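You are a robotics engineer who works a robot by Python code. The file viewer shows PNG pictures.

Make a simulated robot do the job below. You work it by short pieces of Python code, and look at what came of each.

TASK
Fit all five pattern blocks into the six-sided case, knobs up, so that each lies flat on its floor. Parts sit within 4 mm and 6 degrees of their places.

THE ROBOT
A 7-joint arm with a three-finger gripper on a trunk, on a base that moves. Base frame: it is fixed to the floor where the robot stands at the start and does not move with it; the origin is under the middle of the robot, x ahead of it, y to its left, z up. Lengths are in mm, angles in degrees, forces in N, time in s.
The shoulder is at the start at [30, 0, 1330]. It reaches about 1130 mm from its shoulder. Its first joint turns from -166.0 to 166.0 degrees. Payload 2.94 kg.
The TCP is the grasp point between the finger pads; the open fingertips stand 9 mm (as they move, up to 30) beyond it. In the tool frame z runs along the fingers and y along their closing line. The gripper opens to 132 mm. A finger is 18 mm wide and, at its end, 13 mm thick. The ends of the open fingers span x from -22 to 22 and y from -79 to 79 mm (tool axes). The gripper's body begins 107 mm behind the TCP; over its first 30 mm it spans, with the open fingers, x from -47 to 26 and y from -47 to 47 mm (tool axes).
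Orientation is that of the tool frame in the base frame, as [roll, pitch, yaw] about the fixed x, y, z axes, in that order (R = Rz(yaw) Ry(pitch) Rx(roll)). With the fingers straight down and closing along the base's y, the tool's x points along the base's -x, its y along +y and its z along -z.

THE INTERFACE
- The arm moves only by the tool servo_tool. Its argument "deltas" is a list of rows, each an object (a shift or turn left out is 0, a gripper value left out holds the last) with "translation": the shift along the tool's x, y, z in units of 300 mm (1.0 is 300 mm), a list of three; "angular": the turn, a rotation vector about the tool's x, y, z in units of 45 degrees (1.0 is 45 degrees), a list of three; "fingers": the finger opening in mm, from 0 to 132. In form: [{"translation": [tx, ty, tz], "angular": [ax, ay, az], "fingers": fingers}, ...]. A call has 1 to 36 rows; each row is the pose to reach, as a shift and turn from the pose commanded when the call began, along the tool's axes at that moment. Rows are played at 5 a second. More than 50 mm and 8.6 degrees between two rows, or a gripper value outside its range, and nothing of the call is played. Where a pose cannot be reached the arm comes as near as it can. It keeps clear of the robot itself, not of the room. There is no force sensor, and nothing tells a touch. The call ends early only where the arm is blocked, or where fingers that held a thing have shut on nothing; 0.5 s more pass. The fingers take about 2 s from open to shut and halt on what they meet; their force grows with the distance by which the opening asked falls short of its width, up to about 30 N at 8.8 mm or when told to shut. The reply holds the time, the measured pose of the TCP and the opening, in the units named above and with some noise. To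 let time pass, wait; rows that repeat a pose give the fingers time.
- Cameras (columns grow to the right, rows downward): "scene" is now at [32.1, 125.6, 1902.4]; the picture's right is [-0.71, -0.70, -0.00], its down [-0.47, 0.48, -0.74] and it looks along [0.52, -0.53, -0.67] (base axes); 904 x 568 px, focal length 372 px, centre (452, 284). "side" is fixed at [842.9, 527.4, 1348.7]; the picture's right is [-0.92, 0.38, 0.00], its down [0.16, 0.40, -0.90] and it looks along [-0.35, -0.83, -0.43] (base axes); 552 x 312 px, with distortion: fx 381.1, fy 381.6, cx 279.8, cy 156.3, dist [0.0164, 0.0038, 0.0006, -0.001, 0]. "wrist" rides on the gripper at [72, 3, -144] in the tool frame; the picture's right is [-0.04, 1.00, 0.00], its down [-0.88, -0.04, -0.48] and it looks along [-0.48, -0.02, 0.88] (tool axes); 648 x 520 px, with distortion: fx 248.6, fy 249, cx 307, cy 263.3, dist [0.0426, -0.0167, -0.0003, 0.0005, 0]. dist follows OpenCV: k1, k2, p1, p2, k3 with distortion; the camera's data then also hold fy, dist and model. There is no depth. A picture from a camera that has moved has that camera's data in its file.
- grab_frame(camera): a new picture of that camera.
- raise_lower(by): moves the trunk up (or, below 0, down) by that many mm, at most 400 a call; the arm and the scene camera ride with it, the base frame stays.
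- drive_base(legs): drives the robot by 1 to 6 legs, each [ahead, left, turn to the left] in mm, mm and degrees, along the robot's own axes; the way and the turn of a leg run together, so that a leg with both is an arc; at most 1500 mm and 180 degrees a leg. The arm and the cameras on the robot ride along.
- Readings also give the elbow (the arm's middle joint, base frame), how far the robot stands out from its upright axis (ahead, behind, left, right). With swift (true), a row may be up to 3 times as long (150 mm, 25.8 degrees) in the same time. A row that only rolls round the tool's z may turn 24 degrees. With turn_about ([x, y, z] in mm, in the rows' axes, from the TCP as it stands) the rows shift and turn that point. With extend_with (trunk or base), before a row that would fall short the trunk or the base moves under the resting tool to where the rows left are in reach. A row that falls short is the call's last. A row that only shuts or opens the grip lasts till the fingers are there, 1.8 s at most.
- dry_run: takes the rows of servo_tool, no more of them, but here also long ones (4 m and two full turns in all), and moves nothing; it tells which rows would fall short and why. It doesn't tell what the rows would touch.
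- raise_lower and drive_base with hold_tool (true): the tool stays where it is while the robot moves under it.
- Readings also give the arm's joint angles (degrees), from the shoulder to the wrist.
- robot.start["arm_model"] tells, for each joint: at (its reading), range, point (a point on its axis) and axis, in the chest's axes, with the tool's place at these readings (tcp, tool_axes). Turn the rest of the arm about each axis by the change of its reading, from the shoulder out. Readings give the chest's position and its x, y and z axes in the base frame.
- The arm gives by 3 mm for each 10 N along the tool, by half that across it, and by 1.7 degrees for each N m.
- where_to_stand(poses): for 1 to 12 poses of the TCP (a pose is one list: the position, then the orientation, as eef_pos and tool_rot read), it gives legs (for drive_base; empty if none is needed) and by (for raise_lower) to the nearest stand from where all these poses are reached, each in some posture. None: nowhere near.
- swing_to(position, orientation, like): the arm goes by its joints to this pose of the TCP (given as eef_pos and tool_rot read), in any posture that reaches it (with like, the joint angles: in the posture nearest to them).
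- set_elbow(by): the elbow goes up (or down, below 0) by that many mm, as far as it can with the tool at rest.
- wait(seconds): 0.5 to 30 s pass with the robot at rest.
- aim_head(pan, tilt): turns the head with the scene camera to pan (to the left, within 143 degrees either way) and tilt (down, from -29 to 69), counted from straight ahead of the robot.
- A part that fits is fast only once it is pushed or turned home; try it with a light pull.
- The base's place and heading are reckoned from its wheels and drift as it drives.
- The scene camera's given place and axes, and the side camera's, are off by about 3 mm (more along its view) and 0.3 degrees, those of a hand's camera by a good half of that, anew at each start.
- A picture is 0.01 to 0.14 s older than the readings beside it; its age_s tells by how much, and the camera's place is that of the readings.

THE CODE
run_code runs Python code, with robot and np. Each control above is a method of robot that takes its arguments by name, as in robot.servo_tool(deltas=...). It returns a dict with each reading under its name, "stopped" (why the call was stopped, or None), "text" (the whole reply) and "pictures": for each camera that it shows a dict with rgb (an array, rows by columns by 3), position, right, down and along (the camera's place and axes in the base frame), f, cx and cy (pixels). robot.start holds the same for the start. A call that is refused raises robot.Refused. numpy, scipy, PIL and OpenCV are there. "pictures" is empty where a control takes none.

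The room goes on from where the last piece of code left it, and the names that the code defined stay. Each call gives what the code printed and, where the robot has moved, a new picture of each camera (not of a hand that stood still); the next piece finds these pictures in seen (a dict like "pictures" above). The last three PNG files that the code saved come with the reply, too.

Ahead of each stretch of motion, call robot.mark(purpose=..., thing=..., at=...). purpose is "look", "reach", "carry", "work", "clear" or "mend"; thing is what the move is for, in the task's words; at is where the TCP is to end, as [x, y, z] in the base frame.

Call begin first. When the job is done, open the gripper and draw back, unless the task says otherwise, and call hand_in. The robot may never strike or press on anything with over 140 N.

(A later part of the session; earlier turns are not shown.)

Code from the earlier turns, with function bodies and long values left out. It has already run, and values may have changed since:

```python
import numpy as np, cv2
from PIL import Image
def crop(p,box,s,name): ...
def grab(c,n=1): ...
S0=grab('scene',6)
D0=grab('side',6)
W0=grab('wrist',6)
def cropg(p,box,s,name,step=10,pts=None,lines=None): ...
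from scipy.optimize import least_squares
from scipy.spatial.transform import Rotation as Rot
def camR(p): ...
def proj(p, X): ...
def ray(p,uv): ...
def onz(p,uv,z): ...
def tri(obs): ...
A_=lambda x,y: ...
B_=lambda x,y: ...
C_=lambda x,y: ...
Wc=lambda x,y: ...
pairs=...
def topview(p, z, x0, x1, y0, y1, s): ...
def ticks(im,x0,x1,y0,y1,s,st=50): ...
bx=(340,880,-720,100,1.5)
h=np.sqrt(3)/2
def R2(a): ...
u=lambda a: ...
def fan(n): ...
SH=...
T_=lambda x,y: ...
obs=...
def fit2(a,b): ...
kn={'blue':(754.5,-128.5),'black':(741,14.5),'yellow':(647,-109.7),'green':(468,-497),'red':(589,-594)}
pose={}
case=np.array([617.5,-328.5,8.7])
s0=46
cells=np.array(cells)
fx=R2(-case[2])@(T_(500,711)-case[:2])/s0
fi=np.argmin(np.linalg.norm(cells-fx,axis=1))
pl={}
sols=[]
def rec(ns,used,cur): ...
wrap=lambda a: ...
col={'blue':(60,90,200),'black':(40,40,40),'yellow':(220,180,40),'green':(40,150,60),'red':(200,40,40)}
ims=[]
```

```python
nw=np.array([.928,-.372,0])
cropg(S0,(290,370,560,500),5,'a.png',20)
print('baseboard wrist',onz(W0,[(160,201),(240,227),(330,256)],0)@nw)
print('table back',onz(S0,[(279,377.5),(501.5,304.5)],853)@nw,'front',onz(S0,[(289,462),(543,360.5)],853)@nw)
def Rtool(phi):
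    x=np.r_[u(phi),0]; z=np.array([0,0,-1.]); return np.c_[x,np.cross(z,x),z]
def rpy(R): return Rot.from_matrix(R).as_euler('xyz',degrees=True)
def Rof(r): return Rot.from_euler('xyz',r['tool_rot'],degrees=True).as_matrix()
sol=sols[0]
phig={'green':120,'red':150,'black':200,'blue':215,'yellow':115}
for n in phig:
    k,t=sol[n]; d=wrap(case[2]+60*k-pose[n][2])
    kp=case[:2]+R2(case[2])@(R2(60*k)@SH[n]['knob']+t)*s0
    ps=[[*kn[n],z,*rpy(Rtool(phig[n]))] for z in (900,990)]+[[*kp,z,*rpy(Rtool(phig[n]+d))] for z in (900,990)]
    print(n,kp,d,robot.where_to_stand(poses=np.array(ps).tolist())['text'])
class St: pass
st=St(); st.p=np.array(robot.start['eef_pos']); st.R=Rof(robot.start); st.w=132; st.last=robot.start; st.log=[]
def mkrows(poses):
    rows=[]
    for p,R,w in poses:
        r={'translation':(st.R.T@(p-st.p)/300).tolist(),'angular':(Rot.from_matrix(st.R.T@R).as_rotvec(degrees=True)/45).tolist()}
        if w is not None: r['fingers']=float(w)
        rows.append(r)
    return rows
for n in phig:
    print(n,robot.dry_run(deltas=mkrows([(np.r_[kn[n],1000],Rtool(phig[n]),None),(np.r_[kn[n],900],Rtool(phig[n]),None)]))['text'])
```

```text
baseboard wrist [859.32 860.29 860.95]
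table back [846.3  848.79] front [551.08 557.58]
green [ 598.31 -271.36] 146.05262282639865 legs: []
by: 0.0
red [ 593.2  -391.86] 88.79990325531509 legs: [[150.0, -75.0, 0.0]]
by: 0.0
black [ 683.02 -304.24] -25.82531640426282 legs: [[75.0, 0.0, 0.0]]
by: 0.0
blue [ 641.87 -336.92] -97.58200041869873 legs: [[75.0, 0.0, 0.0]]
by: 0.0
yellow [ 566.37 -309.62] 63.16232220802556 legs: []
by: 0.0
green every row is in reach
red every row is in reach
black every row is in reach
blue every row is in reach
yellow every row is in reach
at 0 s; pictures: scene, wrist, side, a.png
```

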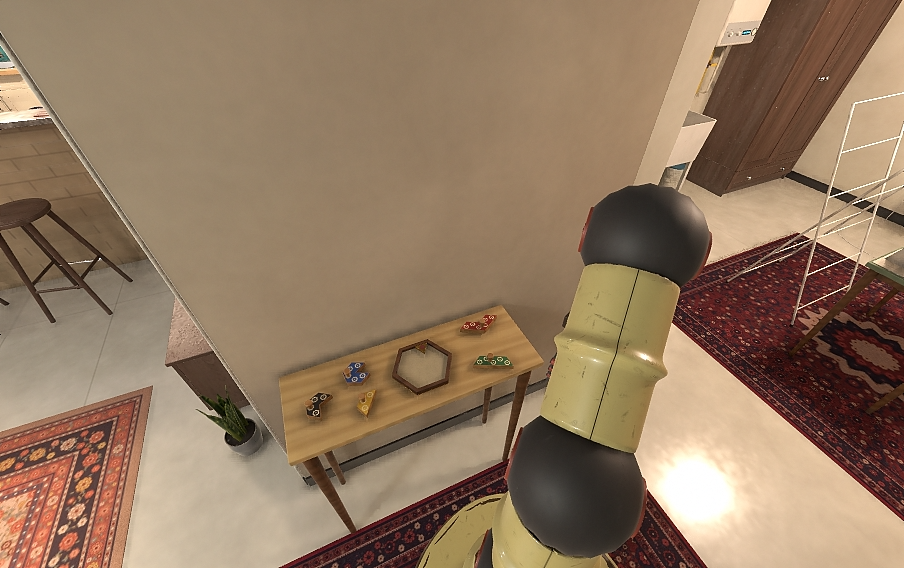

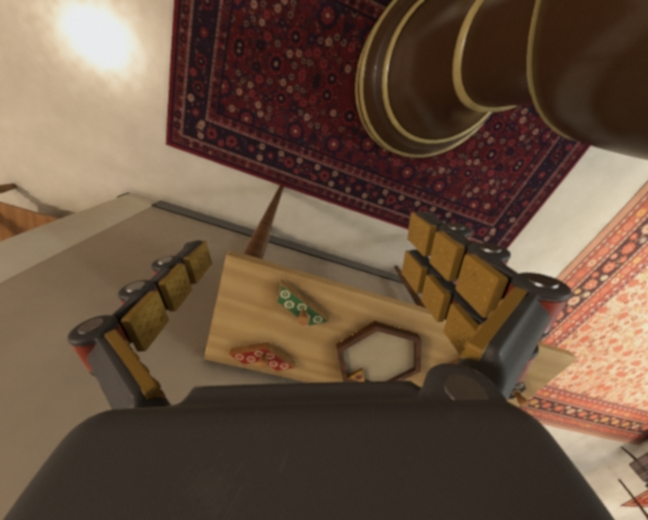

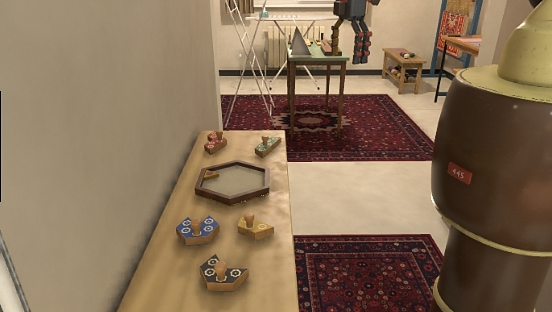

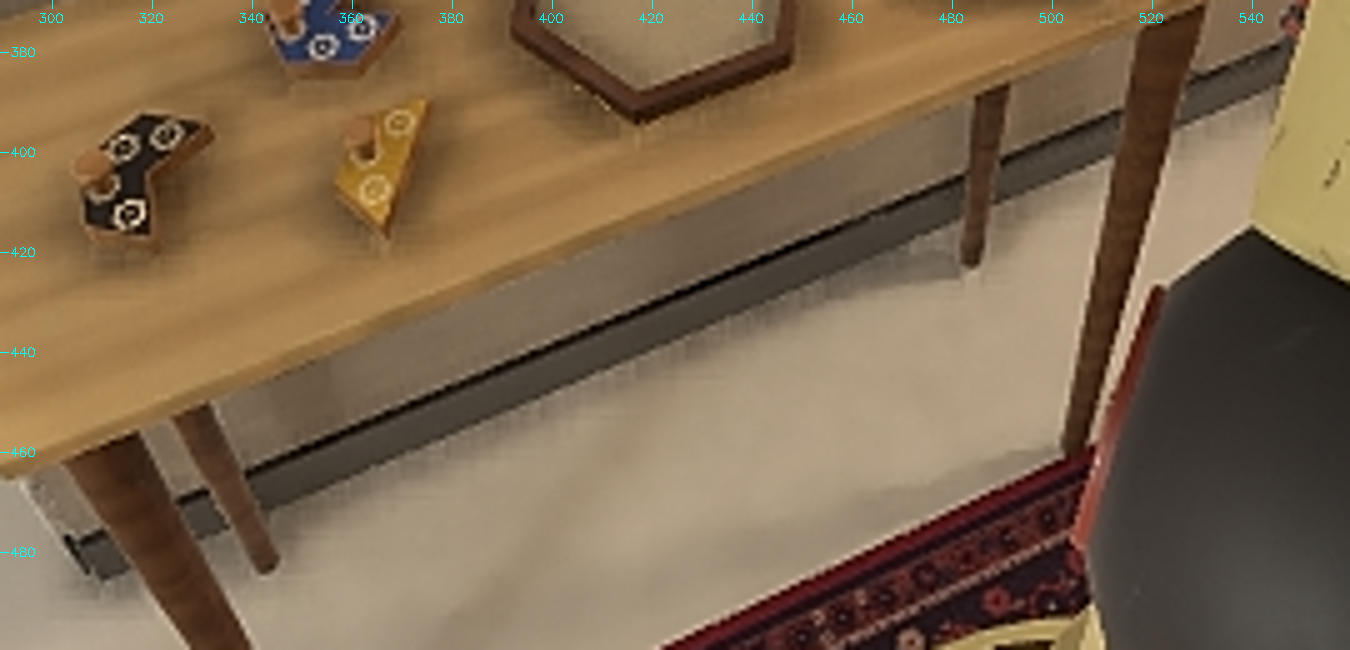

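```python
def phiof(R): return np.degrees(np.arctan2(R[1,0],R[0,0]))%360
def plan(wps,phi1,w1=None,vmax=42,amax=8.0,rad=40,turn=(0,1),nmin=3,tilt=None,wspan=(0,.8)):
    """polyline with rounded corners from the commanded pose; yaw blends over the 'turn' share of the path"""
    P=[st.p.copy()]+[np.array(w,float) for w in wps]; pts=[P[0]]
    for i in range(1,len(P)-1):
        a,b,c=P[i-1],P[i],P[i+1]; la,lc=np.linalg.norm(a-b),np.linalg.norm(c-b)
        A=b+(a-b)/la*min(rad,la*.5); C=b+(c-b)/lc*min(rad,lc*.5)
        pts+=[(1-t)**2*A+2*t*(1-t)*b+t*t*C for t in np.linspace(0,1,20)]
    pts=np.array(pts+[P[-1]]); L=np.r_[0,np.cumsum(np.linalg.norm(np.diff(pts,axis=0),axis=1))]+np.arange(len(pts))*1e-9
    phi0=phiof(st.R); ss=np.linspace(0,1,600)
    g=np.clip((ss-turn[0])/(turn[1]-turn[0]),0,1); g=.5*g+.5*g*g*(3-2*g)
    cost=np.r_[0,np.cumsum(np.maximum(np.diff(ss)*L[-1]/vmax,np.abs(np.diff(g)*(phi1-phi0))/amax))]
    n=max(nmin,int(np.ceil(cost[-1]))+3 if cost[-1]>1 else nmin)
    v=np.minimum(np.minimum(np.arange(1,n+1),np.arange(n,0,-1)),4)/4.; c=np.cumsum(v)/v.sum()
    e0=Rot.from_matrix(st.R@Rtool(phi0).T).as_rotvec(); e1=np.zeros(3) if tilt is None else np.radians(tilt)
    out=[]
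    for ci in c:
        s=np.interp(ci*cost[-1],cost,ss); gi=np.interp(s,ss,g)
        p=np.array([np.interp(s*L[-1],L,pts[:,k]) for k in range(3)])
        R=Rot.from_rotvec(e0*(1-gi)+e1*gi).as_matrix()@Rtool(phi0+gi*(phi1-phi0))
        w=None if w1 is None else st.w+(w1-st.w)*np.clip((ci-wspan[0])/(wspan[1]-wspan[0]),0,1)
        out.append((p,R,w))
    return out
def play(poses):
    r=robot.servo_tool(deltas=mkrows(poses))
    st.p,st.R=poses[-1][0].copy(),poses[-1][1].copy()
    for q in poses:
        if q[2] is not None: st.w=q[2]
    st.last=r; st.log.append((st.p.copy(),st.R.copy(),{k:v for k,v in r.items() if k!='pictures'}))
    print('rows',len(poses),'stopped',r['stopped'],'t',r['t'],'cmd',st.p,'meas',r['eef_pos'],'rot err',Rot.from_matrix(Rof(r)@st.R.T).as_rotvec(degrees=True),'width',r['width'],'j',r['joint angles'],'chest',r['chest position'])
    return r
robot.mark(purpose='reach',thing='green pattern block',at=[468,-497,910])
r=play(plan([(468,-497,1060),(468,-497,1005)],130,40,turn=(0,.85)))
print(r['text'])
V={}
def snap(name,n=8):
    V[name]=dict(wrist=grab('wrist',n),scene=grab('scene',3),side=grab('side',3),r=st.last,p=st.p.copy(),R=st.R.copy()); return V[name]
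V['start']=dict(wrist=W0,scene=S0,side=D0,r=robot.start,p=np.array(robot.start['eef_pos']),R=Rof(robot.start))
v=snap('g1')
cropg(v['wrist'],(150,60,648,400),3,'a.png',50)
```

```text
rows 12 stopped None t 3.6 cmd [ 468. -497. 1005.] meas [466.5, -497.5, 1007.7] rot err [-0.01 -0.14  0.3 ] width 39.6 j [48.8, 36.8, 28.8, 74.0, 0.3, 39.8, 0.7] chest [5.5, -4.8, 1334.2]
t: 3.6
eef_pos: [466.5, -497.5, 1007.7]
tool_rot: [179.9, 0.1, 130.3]
width: 39.6
joint angles: [48.8, 36.8, 28.8, 74.0, 0.3, 39.8, 0.7]
elbow: [264.4, -267.2, 1564.6]
joints allow a turn about the tool's z of: [170.0, -170.0]
trunk travel left (down, up): [-394.0, 146.0]
robot x, y, heading: [-2.2, -1.7, -0.4]
stands out: [531.0, 270.0, 270.0, 562.0]
chest position: [5.5, -4.8, 1334.2]
chest axes: [[1.0, 0.0, -0.0041], [0.0, 1.0, 0.0032], [0.0041, -0.0032, 1.0]]
head pan, tilt: [-45.3, 42.1]
at 4 s; pictures: scene, wrist, side, a.png
```

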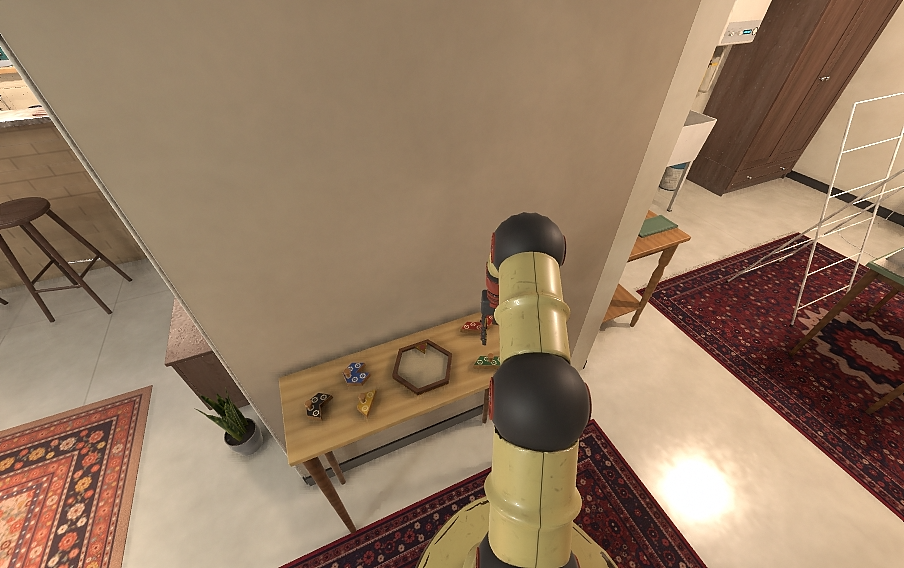

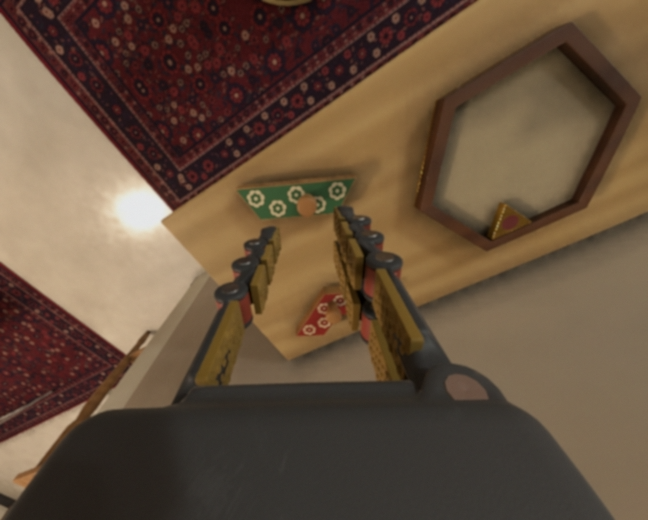

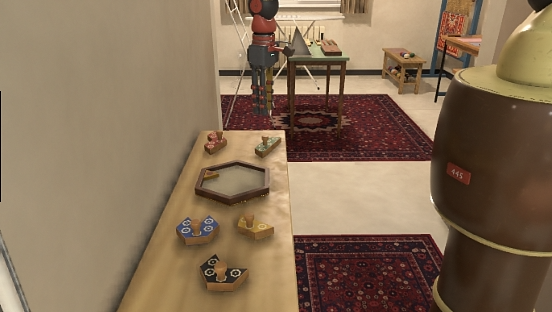

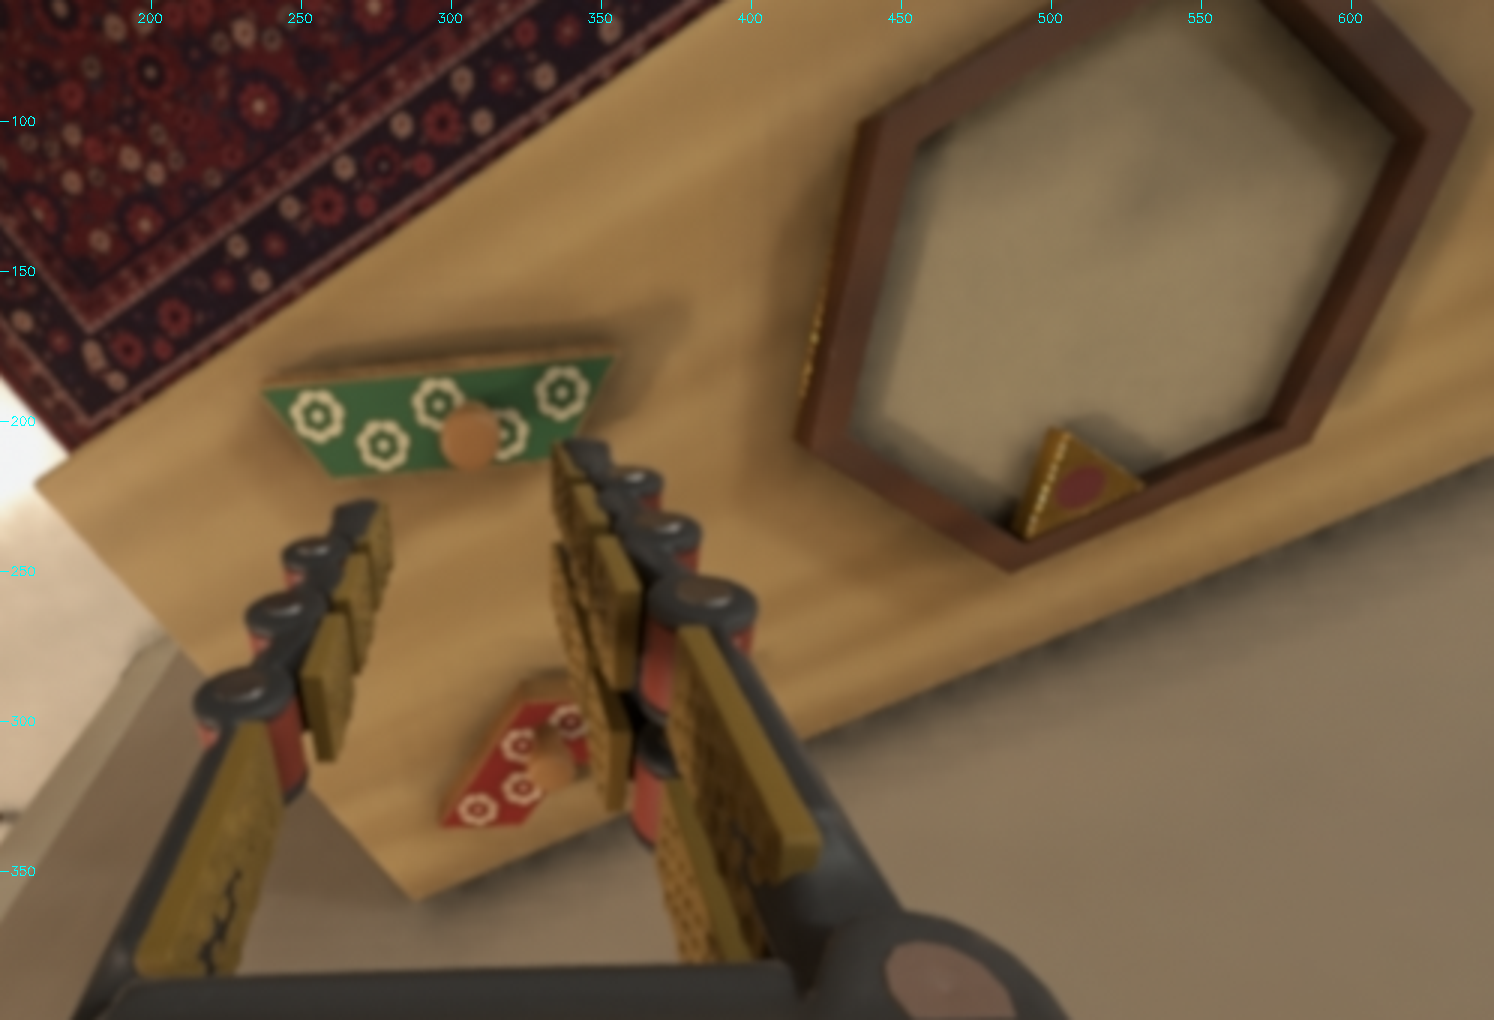

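```python
for k,v in V.items():
    R=Rof(v['r']); w=v['wrist']
    print(k,R.T@(w['position']-v['r']['eef_pos']),Rot.from_matrix(R.T@camR(w).T).as_euler('xyz',degrees=True),np.std([f['position'] for f in w['all']],0))
print(robot.grab_frame(camera='wrist').keys(), seen['wrist']['position'], V['g1']['wrist']['position'], r['pictures'].keys())
if 'wrist' in r['pictures']: print(r['pictures']['wrist']['position'])
for i in range(3):
    d=robot.dry_run(deltas=[{'translation':[0,0,0.01]}]); print({k:x for k,x in d.items() if k!='pictures'})
v=V['g1']
cropg(v['side'],(225,0,315,165),7,'a.png')
cropg(v['wrist'],(400,10,648,260),5,'b.png',20)
cropg(v['wrist'],(225,160,405,300),8,'c.png',10)
```

```text
start [  71.15    2.   -143.13] [-28.54  -0.02  92.46] [0. 0. 0.]
g1 [  70.98    4.54 -144.32] [-28.49   0.07  92.51] [0. 0. 0.]
dict_keys(['stopped', 'text', 'taken', 'pictures']) [ 423.7 -440.4 1151.9] [ 423.7 -440.4 1151.9] dict_keys([])
{'stopped': None, 'text': 'every row is in reach', 'every row is in reach': ''}
{'stopped': None, 'text': 'every row is in reach', 'every row is in reach': ''}
{'stopped': None, 'text': 'every row is in reach', 'every row is in reach': ''}
at 4 s; pictures: scene, wrist, side, a.png, b.png, c.png
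```

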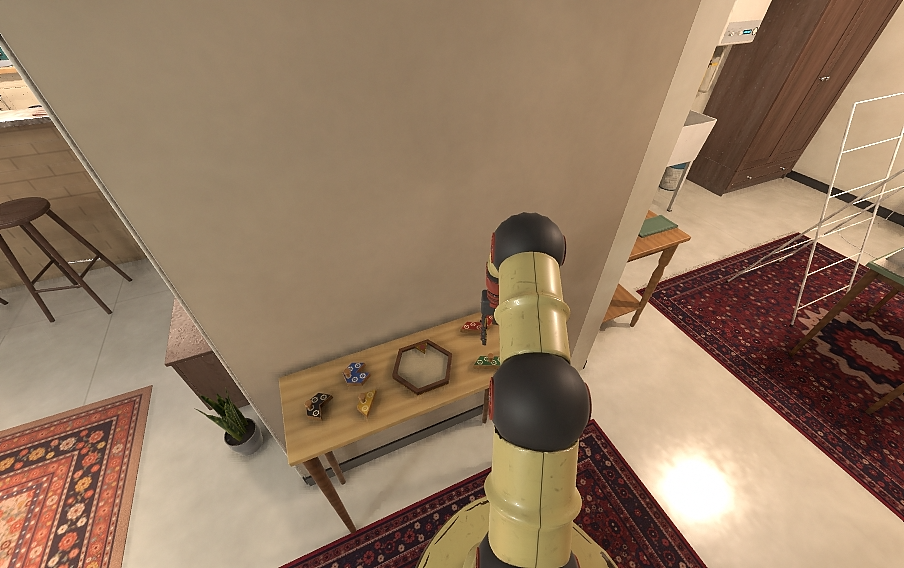

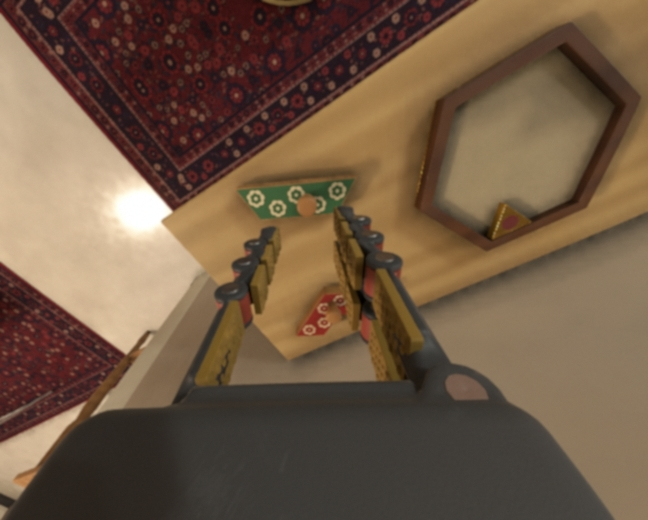

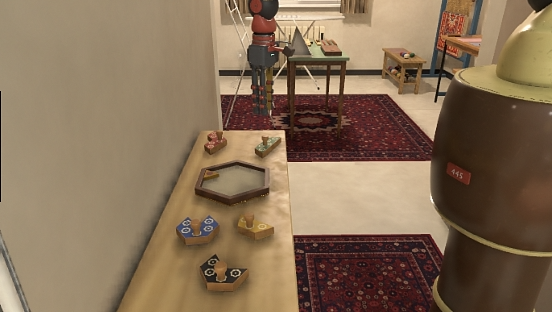

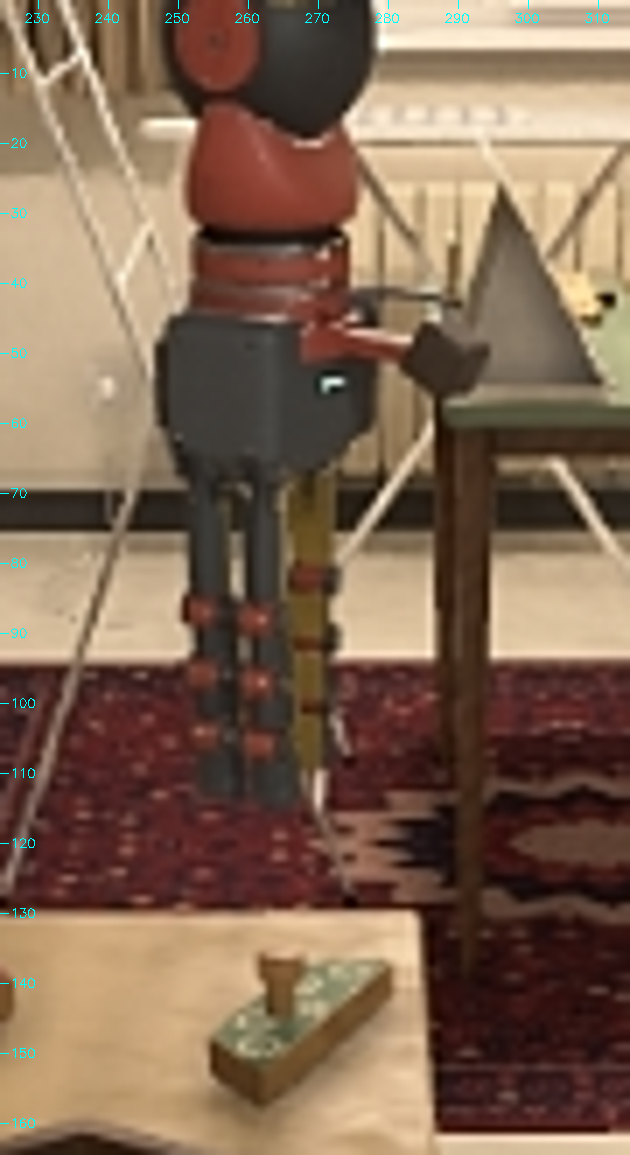

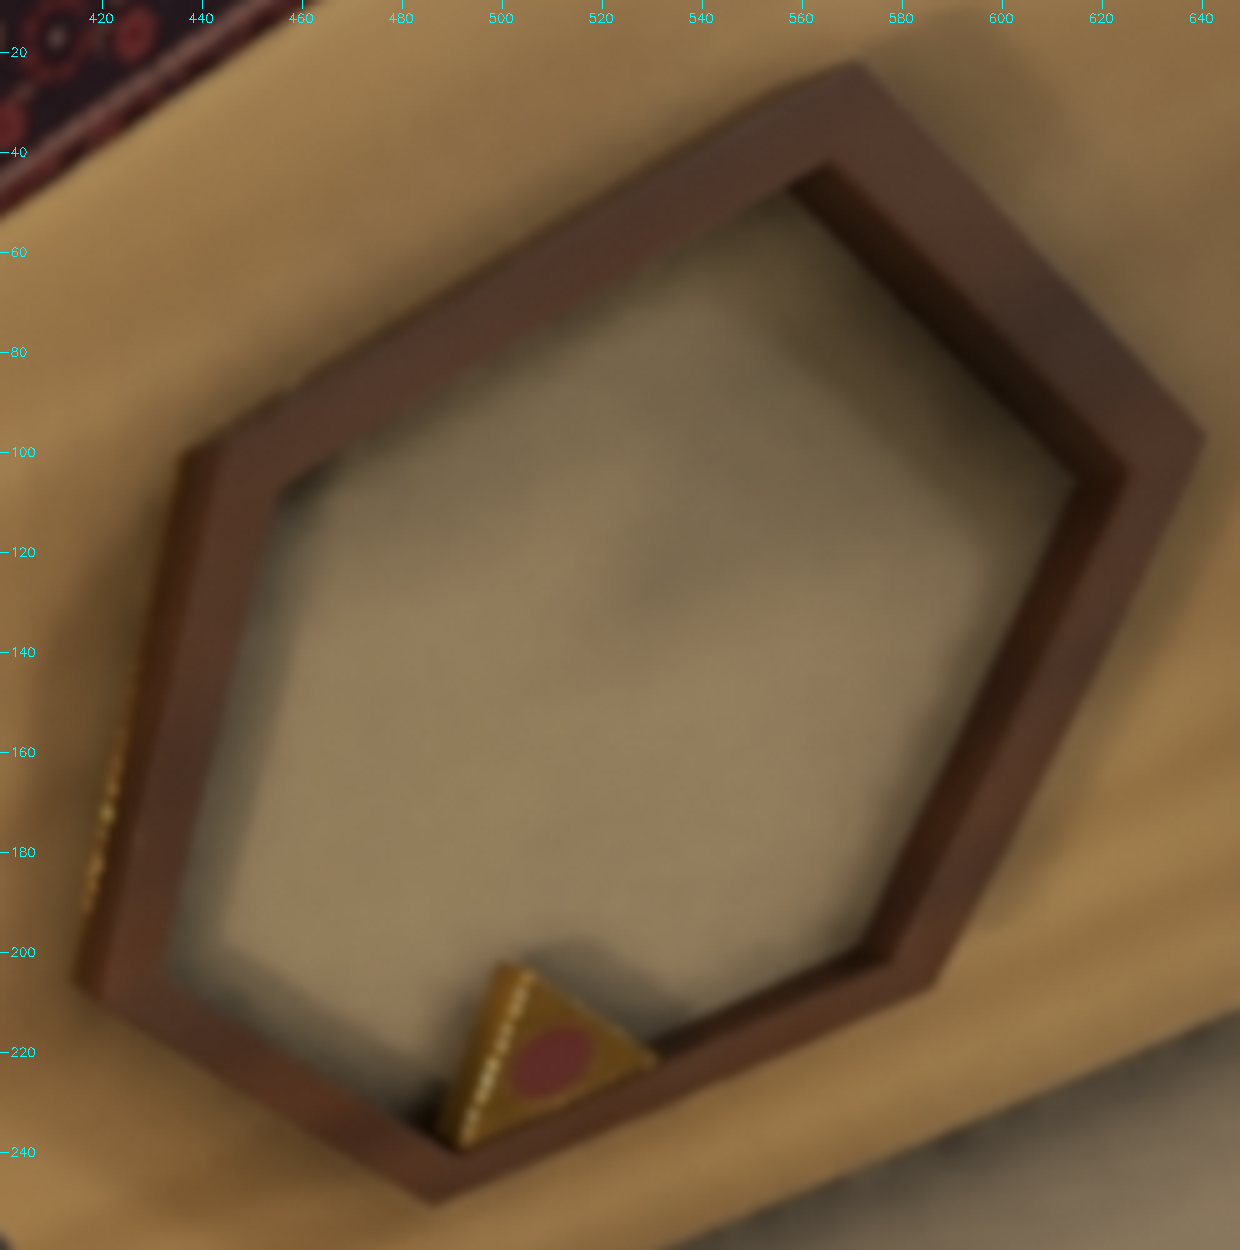

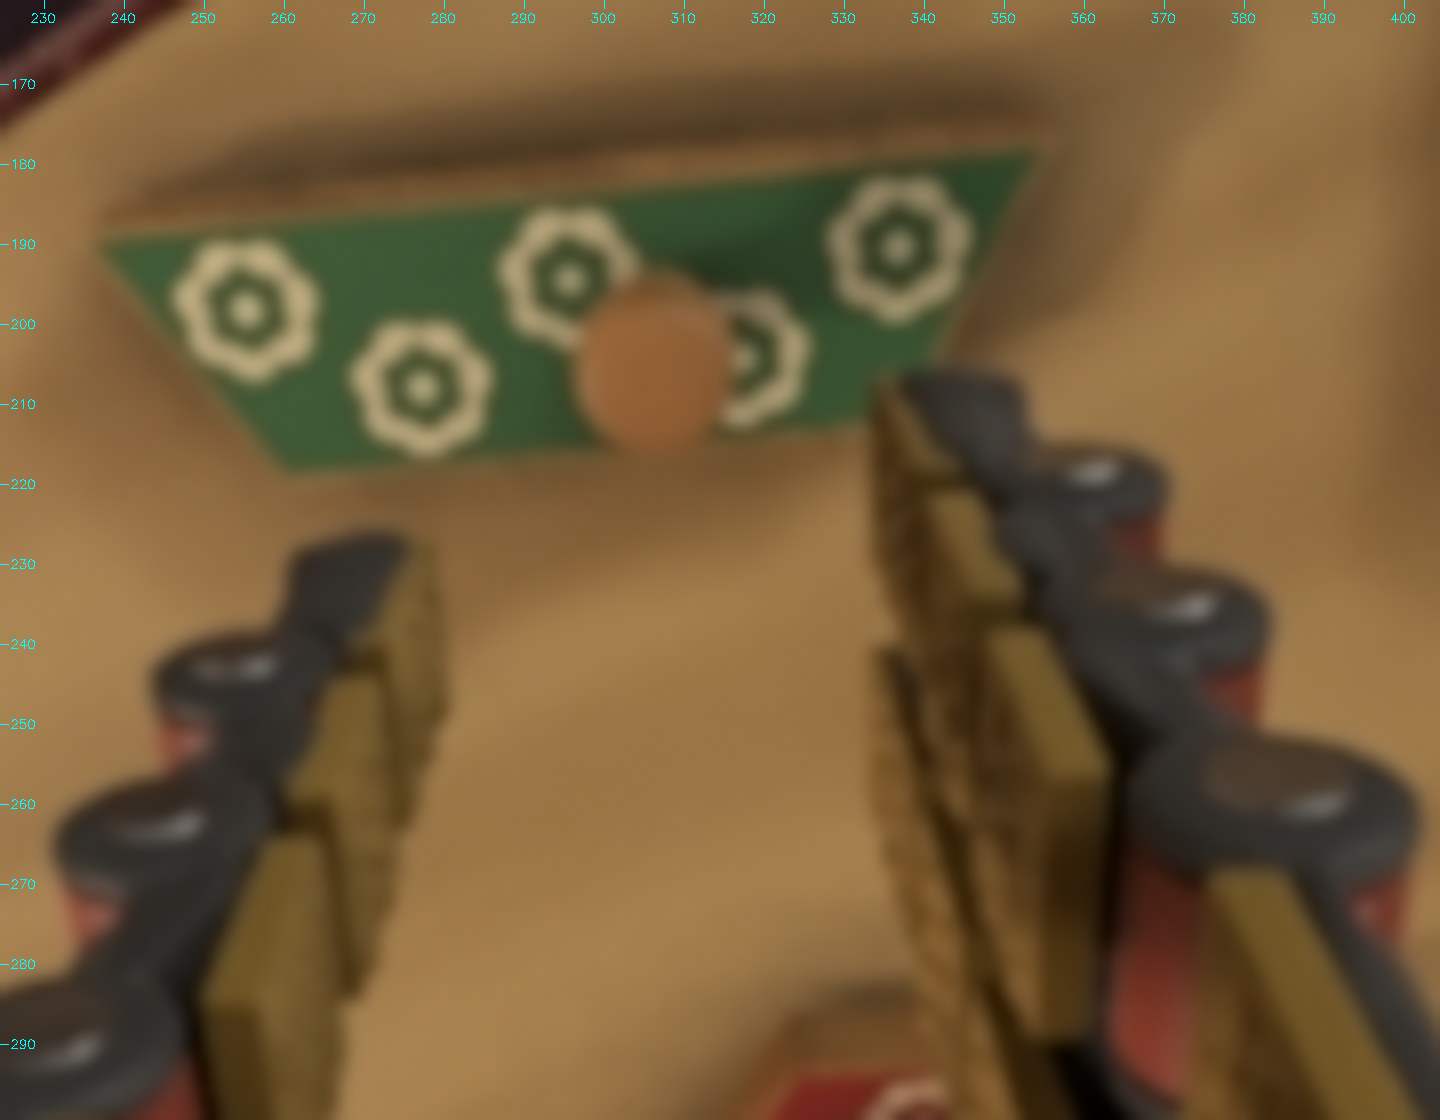

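```python
from scipy import ndimage as ndi
Rtc=Rot.from_euler('xyz',[-28.515,0.025,92.485],degrees=True).as_matrix(); ttc=np.array([71.7,3,-143.9])
def toolof(w):
    R=camR(w).T@Rtc.T; return w['position']-R@ttc,R
for k,v in V.items():
    p,R=toolof(v['wrist']); print(k,p,p-v['p'],Rot.from_matrix(R@v['R'].T).as_rotvec(degrees=True))
def adj(p,d):
    q=dict(p); M=camR(p); q['position']=p['position']+M.T@d[:3]
    M=(M.T@Rot.from_rotvec(d[3:6],degrees=True).as_matrix()).T; q['right'],q['down'],q['along']=M; return q
def Rz(a): return Rot.from_euler('z',a,degrees=True).as_matrix()
def samp(p,uv):
    uv=np.asarray(uv,np.float32); return cv2.remap(p['rgb'].astype(np.float32),uv[...,0],uv[...,1],cv2.INTER_CUBIC)
gs=.25
def flower(p,X,R,search=4):
    g=np.arange(-(11+search),11+search+.01,gs); A,B=np.meshgrid(g,g)
    uv=proj(p,X+np.c_[A.ravel(),B.ravel(),0*A.ravel()]@R.T).reshape(*A.shape,2)
    H,Wd=p['rgb'].shape[:2]
    if (X-p['position'])@p['along']<30 or uv.min()<1 or uv[...,0].max()>Wd-2 or uv[...,1].max()>H-2: return None,0
    im=samp(p,uv).min(2)
    t=np.arange(-11,11.01,gs); a,b=np.meshgrid(t,t); rr=np.hypot(a,b)
    mmpp=np.linalg.norm(X-p['position'])/p['f']
    T=ndi.gaussian_filter(((rr<1.9)|((rr>5.8)&(rr<9.4))).astype(np.float32),max(.8,mmpp*.7)/gs)
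    c=cv2.matchTemplate(im,T,cv2.TM_CCOEFF_NORMED,mask=(rr<=11).astype(np.float32)); c=np.nan_to_num(c,nan=0,posinf=0,neginf=0)
    i,j=np.unravel_index(c.argmax(),c.shape)
    if i in(0,c.shape[0]-1) or j in(0,c.shape[1]-1): return None,0
    di=.5*(c[i-1,j]-c[i+1,j])/(c[i-1,j]-2*c[i,j]+c[i+1,j]); dj=.5*(c[i,j-1]-c[i,j+1])/(c[i,j-1]-2*c[i,j]+c[i,j+1])
    o=np.array([(j+dj)*gs-search,(i+di)*gs-search,0]); return proj(p,X+R@o)[0],float(c[i,j])
for vn,v in V.items():
  for cn in('wrist','scene','side'):
    for n in SH:
        out=[]
        for i,c in enumerate(SH[n]['cells']):
            X=np.r_[pose[n][:2]+R2(pose[n][2])@c*46.2,871]; uv,q=flower(v[cn],X,np.eye(3),7)
            if q>.6: out.append(f"{i}:{q:.2f} {onz(v[cn],uv,871)[0,:2]-X[:2]}")
        if out: print(vn,cn,n,*out)
# fingertip corners in tool frame
wt=dict(V['g1']['wrist']); wt['position']=ttc; wt['right'],wt['down'],wt['along']=Rtc.T
def ontool(uv,ax,val,w=None):
    w=w or wt; d=ray(w,uv)[0]; return w['position']+d*(val-w['position'][ax])/d[ax]
c_=lambda x,y:np.array([225+x/8-.5,160+y/8-.5])
print(ontool(c_(435,538),0,9),ontool(c_(450,718),0,-9),ontool(c_(872,378),0,22),ontool(c_(872,570),0,4),ontool(c_(872,650),0,-4),ontool(c_(872,808),0,-22))
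```

```text
start [ 207.11 -478.67 1126.26] [ 0.61 -1.07 -0.74] [-0.04 -0.03  0.03]
g1 [ 468.18 -496.94 1008.09] [0.18 0.06 3.09] [ 0.04 -0.16  0.28]
start wrist green 0:0.81 [-6.8  -0.68] 2:0.60 [-6.51 -0.56] 3:0.86 [-5.95 -0.05] 4:0.93 [-4.8  -0.26]
start scene blue 0:0.66 [ 0.72 -1.03] 3:0.71 [ 1.62 -0.59] 4:0.78 [ 1.41 -0.54]
start scene black 0:0.76 [0.93 0.22] 1:0.75 [ 1.28 -1.  ] 2:0.60 [ 0.31 -1.21] 3:0.73 [ 1.31 -1.04]
start scene yellow 0:0.73 [ 0.89 -0.98] 2:0.68 [ 1.31 -0.46]
start scene green 0:0.78 [ 0.27 -1.54] 1:0.61 [ 0.47 -0.65]
start side blue 0:0.72 [-1.89  0.16] 1:0.91 [-1.68 -0.44] 3:0.84 [-1.29  0.63] 4:0.85 [-1.83  1.08]
start side black 0:0.83 [-1.53  1.15] 1:0.88 [-1.58  0.9 ] 2:0.60 [-1.38  1.26] 3:0.89 [-1.4   0.94]
start side yellow 2:0.89 [-1.35  1.31]
start side red 5:0.63 [-2.06  0.95]
g1 wrist green 0:0.93 [-1.25 -0.8 ] 1:0.64 [-0.74 -0.34] 2:0.76 [-0.97 -0.67] 3:0.95 [-0.45 -0.46] 4:0.95 [-0.05 -0.58]
g1 wrist red 0:0.91 [-0.88  2.77] 1:0.81 [-1.11  2.27] 3:0.61 [-1.43  1.33]
g1 scene blue 0:0.68 [ 0.66 -0.83] 3:0.71 [ 1.82 -0.67] 4:0.78 [ 1.45 -0.44]
g1 scene black 0:0.79 [ 1.14 -0.05] 1:0.70 [ 1.06 -0.89] 2:0.61 [-0.2  -0.88] 3:0.76 [ 1.32 -0.73]
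g1 scene yellow 0:0.67 [ 1.22 -0.75] 2:0.76 [ 0.97 -0.29]
g1 scene green 0:0.63 [ 0.22 -2.06] 1:0.66 [ 1.24 -0.88]
g1 side blue 0:0.72 [-1.88  0.17] 1:0.92 [-1.68 -0.43] 3:0.84 [-1.26  0.61] 4:0.85 [-1.81  1.08]
g1 side black 0:0.84 [-1.54  1.19] 1:0.86 [-1.57  0.9 ] 2:0.66 [-1.43  1.16] 3:0.89 [-1.42  0.93]
g1 side yellow 2:0.88 [-1.43  1.29]
g1 side red 5:0.63 [-2.07  0.97]
[  9.   -19.82  28.23] [ -9.   -20.12  28.  ] [22.   19.84 28.24] [ 4.   20.06 28.64] [-4.   20.14 28.65] [-22.    20.51  30.82]
at 4 s; pictures: none, as the robot has not moved
```

```python
def edge_meas(p,A,B,nseg=5,rng=3.0,t0=.1,t1=.9,pol=None,ch=None):
    out=[]; H,Wd=p['rgb'].shape[:2]; img=p['rgb'].astype(np.float32)
    for k in range(nseg):
        ta=t0+(t1-t0)*k/nseg; tb=t0+(t1-t0)*(k+1)/nseg; ts=np.linspace(ta,tb,11)
        X=A+np.outer(ts,B-A)
        if ((X-p['position'])@p['along']).min()<30: continue
        uv=proj(p,X); d=uv[-1]-uv[0]; d/=np.linalg.norm(d); nn=np.array([-d[1],d[0]])
        if uv.min()<6 or uv[:,0].max()>Wd-7 or uv[:,1].max()>H-7: continue
        o=np.arange(-rng-2,rng+2.01,.1); q=(uv[:,None]+o[None,:,None]*nn).astype(np.float32)
        pr=cv2.remap(img,q[...,0],q[...,1],cv2.INTER_CUBIC).mean(0)
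        g=ndi.gaussian_filter1d(pr,4,axis=0,order=1)*10
        if ch is not None: m=g@np.array(ch,float); m=m*pol if pol else abs(m)
        elif pol: m=g.mean(1)*pol
        else: m=np.linalg.norm(g,axis=1)/1.73
        mm=np.where(abs(o)<=rng,m,-1e9); i=mm.argmax()
        if abs(o[i])>rng-.15 or m[i]<2.5: continue
        lo=i;hi=i
        while lo>0 and m[lo-1]>.6*m[i]: lo-=1
        while hi<len(m)-1 and m[hi+1]>.6*m[i]: hi+=1
        ww=m[lo:hi+1]-.6*m[i]; oc=(o[lo:hi+1]*ww).sum()/ww.sum()
        out.append((ts[5],uv[5]+oc*nn,nn,m[i]))
    return out
M={'he':np.zeros(6),'side':np.zeros(6),'scene':np.zeros(6),'s':np.array([46.1]),'ztop':np.array([871.]),
   'case':case.copy(),'cz':np.array([870.5,11,17.]),'ca':np.array([80.5,92.])}   # cz: rim z, depth, outer height; ca: apothems
for n in SH: M[n]=pose[n].copy()
for k in V: M['v_'+k]=np.zeros(6)
def cam(M,vn,cn):
    p=V[vn][cn]
    return adj(p,M['he']+M.get('v_'+vn,0)) if cn=='wrist' else adj(p,M[cn])
def hexv(M,kind,k):
    a={'it':(0,0),'ib':(0,M['cz'][1]),'ot':(1,0),'ob':(1,M['cz'][2])}[kind]
    return np.r_[M['case'][:2]+u(M['case'][2]+60*k)*M['ca'][a[0]]/h,M['cz'][0]-a[1]]
def caselines(M,p): return [proj(p,np.linspace(hexv(M,kd,k),hexv(M,kd,k+1),8)) for kd,k,_ in visedges(M,p)]
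def visedges(M,p):
    out=[]
    for k in range(6):
        dd=(p['position'][:2]-M['case'][:2])@u(M['case'][2]+60*k+30)
        # normal of the measuring profile points outward for a ccw edge seen from above
        if dd<M['ca'][0]: out+=[('ib',k,-1),('it',k,1),('ot',k,1)]
        elif dd>M['ca'][1]: out+=[('it',k,-1),('ot',k,-1),('ob',k,1)]
        else: out+=[('it',k,-1),('ot',k,1)]
    return out
def case_obs(M,vn,cn,rng=3,mask=None):
    p=cam(M,vn,cn); out=[]
    for kd,k,pol in visedges(M,p):
        for t,uv,nn,m in edge_meas(p,hexv(M,kd,k),hexv(M,kd,k+1),6 if cn=='wrist' else 3,rng,pol=pol):
            if kd[0]=='i' and ((k==5 and t<.58) or (k==4 and t>.85)): continue
            if mask is not None and mask[int(uv[1]),int(uv[0])]: continue
            out.append((kd,k,t,uv,nn,m))
    return out
def bpose(M,key):
    a=M[key]
    if len(a)==3: return np.r_[a[:2],M['ztop'] if not key.endswith('_in') else M['zin']],Rz(a[2])
    return a[:3],Rot.from_rotvec([a[4],a[5],0],degrees=True).as_matrix()@Rz(a[3])
def fl_obs(M,vn,cn,key,thr,search=5):
    p=cam(M,vn,cn); n=key.split('_')[0]; t,R=bpose(M,key); out=[]
    for i,c in enumerate(SH[n]['cells']):
        uv,q=flower(p,t+R@np.r_[c*M['s'],0],R,search)
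        if q>thr: out.append((i,uv,q))
    return out
FO={};CO={}
def resid(M,detail=False):
    r={}; cs={}
    def C(vn,cn):
        if (vn,cn) not in cs: cs[vn,cn]=cam(M,vn,cn)
        return cs[vn,cn]
    for (vn,cn,key),o in FO.items():
        if not o: continue
        t,R=bpose(M,key); c=SH[key.split('_')[0]]['cells'][[x[0] for x in o]]*M['s']
        r['f',vn,cn,key]=((proj(C(vn,cn),t+np.c_[c,0*c[:,0]]@R.T)-[x[1] for x in o])/(.12 if cn!='scene' else .25)).ravel()
    for (vn,cn),o in CO.items():
        if not o: continue
        HV={kd:np.array([hexv(M,kd,k) for k in range(7)]) for kd in('it','ib','ot','ob')}
        X=np.array([HV[x[0]][x[1]]*(1-x[2])+HV[x[0]][x[1]+1]*x[2] for x in o])
        r['c',vn,cn]=((proj(C(vn,cn),X)-[x[3] for x in o])*[x[4] for x in o]).sum(1)/.35
    sg=lambda a,b:np.array([a]*3+[b]*3)
    r['he']=M['he']/sg(1.3,.2); r['side']=M['side']/np.array([3,3,5,.3,.3,.3]); r['scene']=M['scene']/np.array([3,3,5,.3,.3,.3])
    for k in M:
        if k.startswith('v_'): r[k]=M[k]/sg(*VS)
    return r if detail else np.concatenate(list(r.values()))
VS=(.6,.06)
def solve(keys=None):
    keys=keys or list(M); sz=np.cumsum([0]+[len(M[k]) for k in keys])
    def un(x):
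        m=dict(M)
        for k,a,b in zip(keys,sz[:-1],sz[1:]): m[k]=x[a:b]
        return m
    x0=np.concatenate([M[k] for k in keys])
    s=least_squares(lambda d:resid(un(x0+d)),0*x0,loss='soft_l1',f_scale=1.5,max_nfev=40,diff_step=None,x_scale=1.0)
    M.update(un(x0+s.x)); sd=np.sqrt(np.diag(np.linalg.pinv(s.jac.T@s.jac))); return {k:sd[a:b] for k,a,b in zip(keys,sz[:-1],sz[1:])}
for vn,cn,thr in(('start','wrist',.8),('g1','wrist',.8),('start','side',.8),('start','scene',.62)):
    for n in SH: FO[vn,cn,n]=fl_obs(M,vn,cn,n,thr,8)
solve([k for k in M if k not in('case','cz','ca')])
for it,rg in enumerate((4,2.5,2)):
    for vn,cn in(('g1','wrist'),('start','side'),('start','scene')): CO[vn,cn]=case_obs(M,vn,cn,rg if cn=='wrist' else 1.5)
    sd=solve()
for k in M: print(k,M[k],sd[k])
print({k:(len(x),round(float(np.sqrt((x**2).mean())),2)) for k,x in resid(M,True).items()})
p=cam(M,'g1','wrist'); cropg(p,(400,10,648,260),5,'a.png',20,pts=[x[3] for x in CO['g1','wrist']],lines=caselines(M,p))
def blines(M,p,key,ins=0,dz=(0,)):
    t,R=bpose(M,key); P_=inset(SH[key.split('_')[0]]['poly']*M['s'],ins); P_=np.r_[P_,P_[:1]]
    return [proj(p,t+np.linspace(np.r_[a,-z],np.r_[b,-z],6)@R.T) for a,b in zip(P_[:-1],P_[1:]) for z in dz]
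def inset(P_,c):
    d=np.roll(P_,-1,0)-P_; d=d/np.linalg.norm(d,axis=1)[:,None]; n=np.c_[-d[:,1],d[:,0]]; m=np.roll(n,1,0)
    return P_+c*(n+m)/(1+(n*m).sum(1))[:,None]
p=cam(M,'start','side'); cropg(p,(170,120,295,300),8,'b.png',lines=caselines(M,p)+sum([blines(M,p,n) for n in SH],[]))
p=cam(M,'g1','wrist'); cropg(p,(225,160,375,240),8,'c.png',lines=blines(M,p,'green'))
```

```text
he [-0.35  0.06 -0.13 -0.18 -0.22 -0.04] [1.03 1.05 1.18 0.1  0.11 0.13]
side [-0.28  0.84  1.8  -0.07 -0.09 -0.01] [2.37 2.16 3.56 0.11 0.13 0.15]
scene [-0.02 -0.1  -0.82 -0.09  0.06 -0.1 ] [2.65 2.61 3.29 0.12 0.12 0.11]
s [46.09] [0.16]
ztop [868.39] [1.63]
case [ 618.54 -330.03    8.46] [1.44 1.3  0.18]
cz [868.65  10.25  16.84] [1.7  0.22 0.42]
ca [80.3  92.56] [0.27 0.29]
blue [ 748.73 -155.27  -75.04] [1.69 1.67 0.48]
black [730.05 -10.09 -85.42] [1.72 1.87 0.37]
yellow [ 625.71 -126.67  -55.63] [1.54 1.63 1.23]
green [ 496.61 -444.95 -136.97] [1.15 1.11 0.17]
red [ 566.24 -587.28  -79.72] [1.4  1.25 0.68]
v_start [-0.03  0.19 -0.17 -0.02  0.01  0.01] [0.57 0.58 0.58 0.06 0.06 0.05]
v_g1 [-0.04 -0.17  0.14  0.01 -0.02 -0.01] [0.57 0.57 0.57 0.05 0.06 0.05]
{('f', 'start', 'wrist', 'green'): (6, 0.81), ('f', 'start', 'wrist', 'red'): (2, 0.13), ('f', 'g1', 'wrist', 'green'): (6, 0.35), ('f', 'g1', 'wrist', 'red'): (4, 0.16), ('f', 'start', 'side', 'blue'): (6, 0.23), ('f', 'start', 'side', 'black'): (6, 0.19), ('f', 'start', 'side', 'yellow'): (2, 0.24), ('f', 'start', 'scene', 'blue'): (6, 0.26), ('f', 'start', 'scene', 'black'): (6, 0.54), ('f', 'start', 'scene', 'yellow'): (4, 0.31), ('f', 'start', 'scene', 'green'): (6, 0.16), ('c', 'g1', 'wrist'): (84, 1.77), ('c', 'start', 'side'): (42, 0.64), ('c', 'start', 'scene'): (46, 0.49), 'he': (6, 0.6), 'side': (6, 0.25), 'scene': (6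, 0.21), 'v_start': (6, 0.23), 'v_g1': (6, 0.23)}
at 4 s; pictures: a.png, b.png, c.png
```

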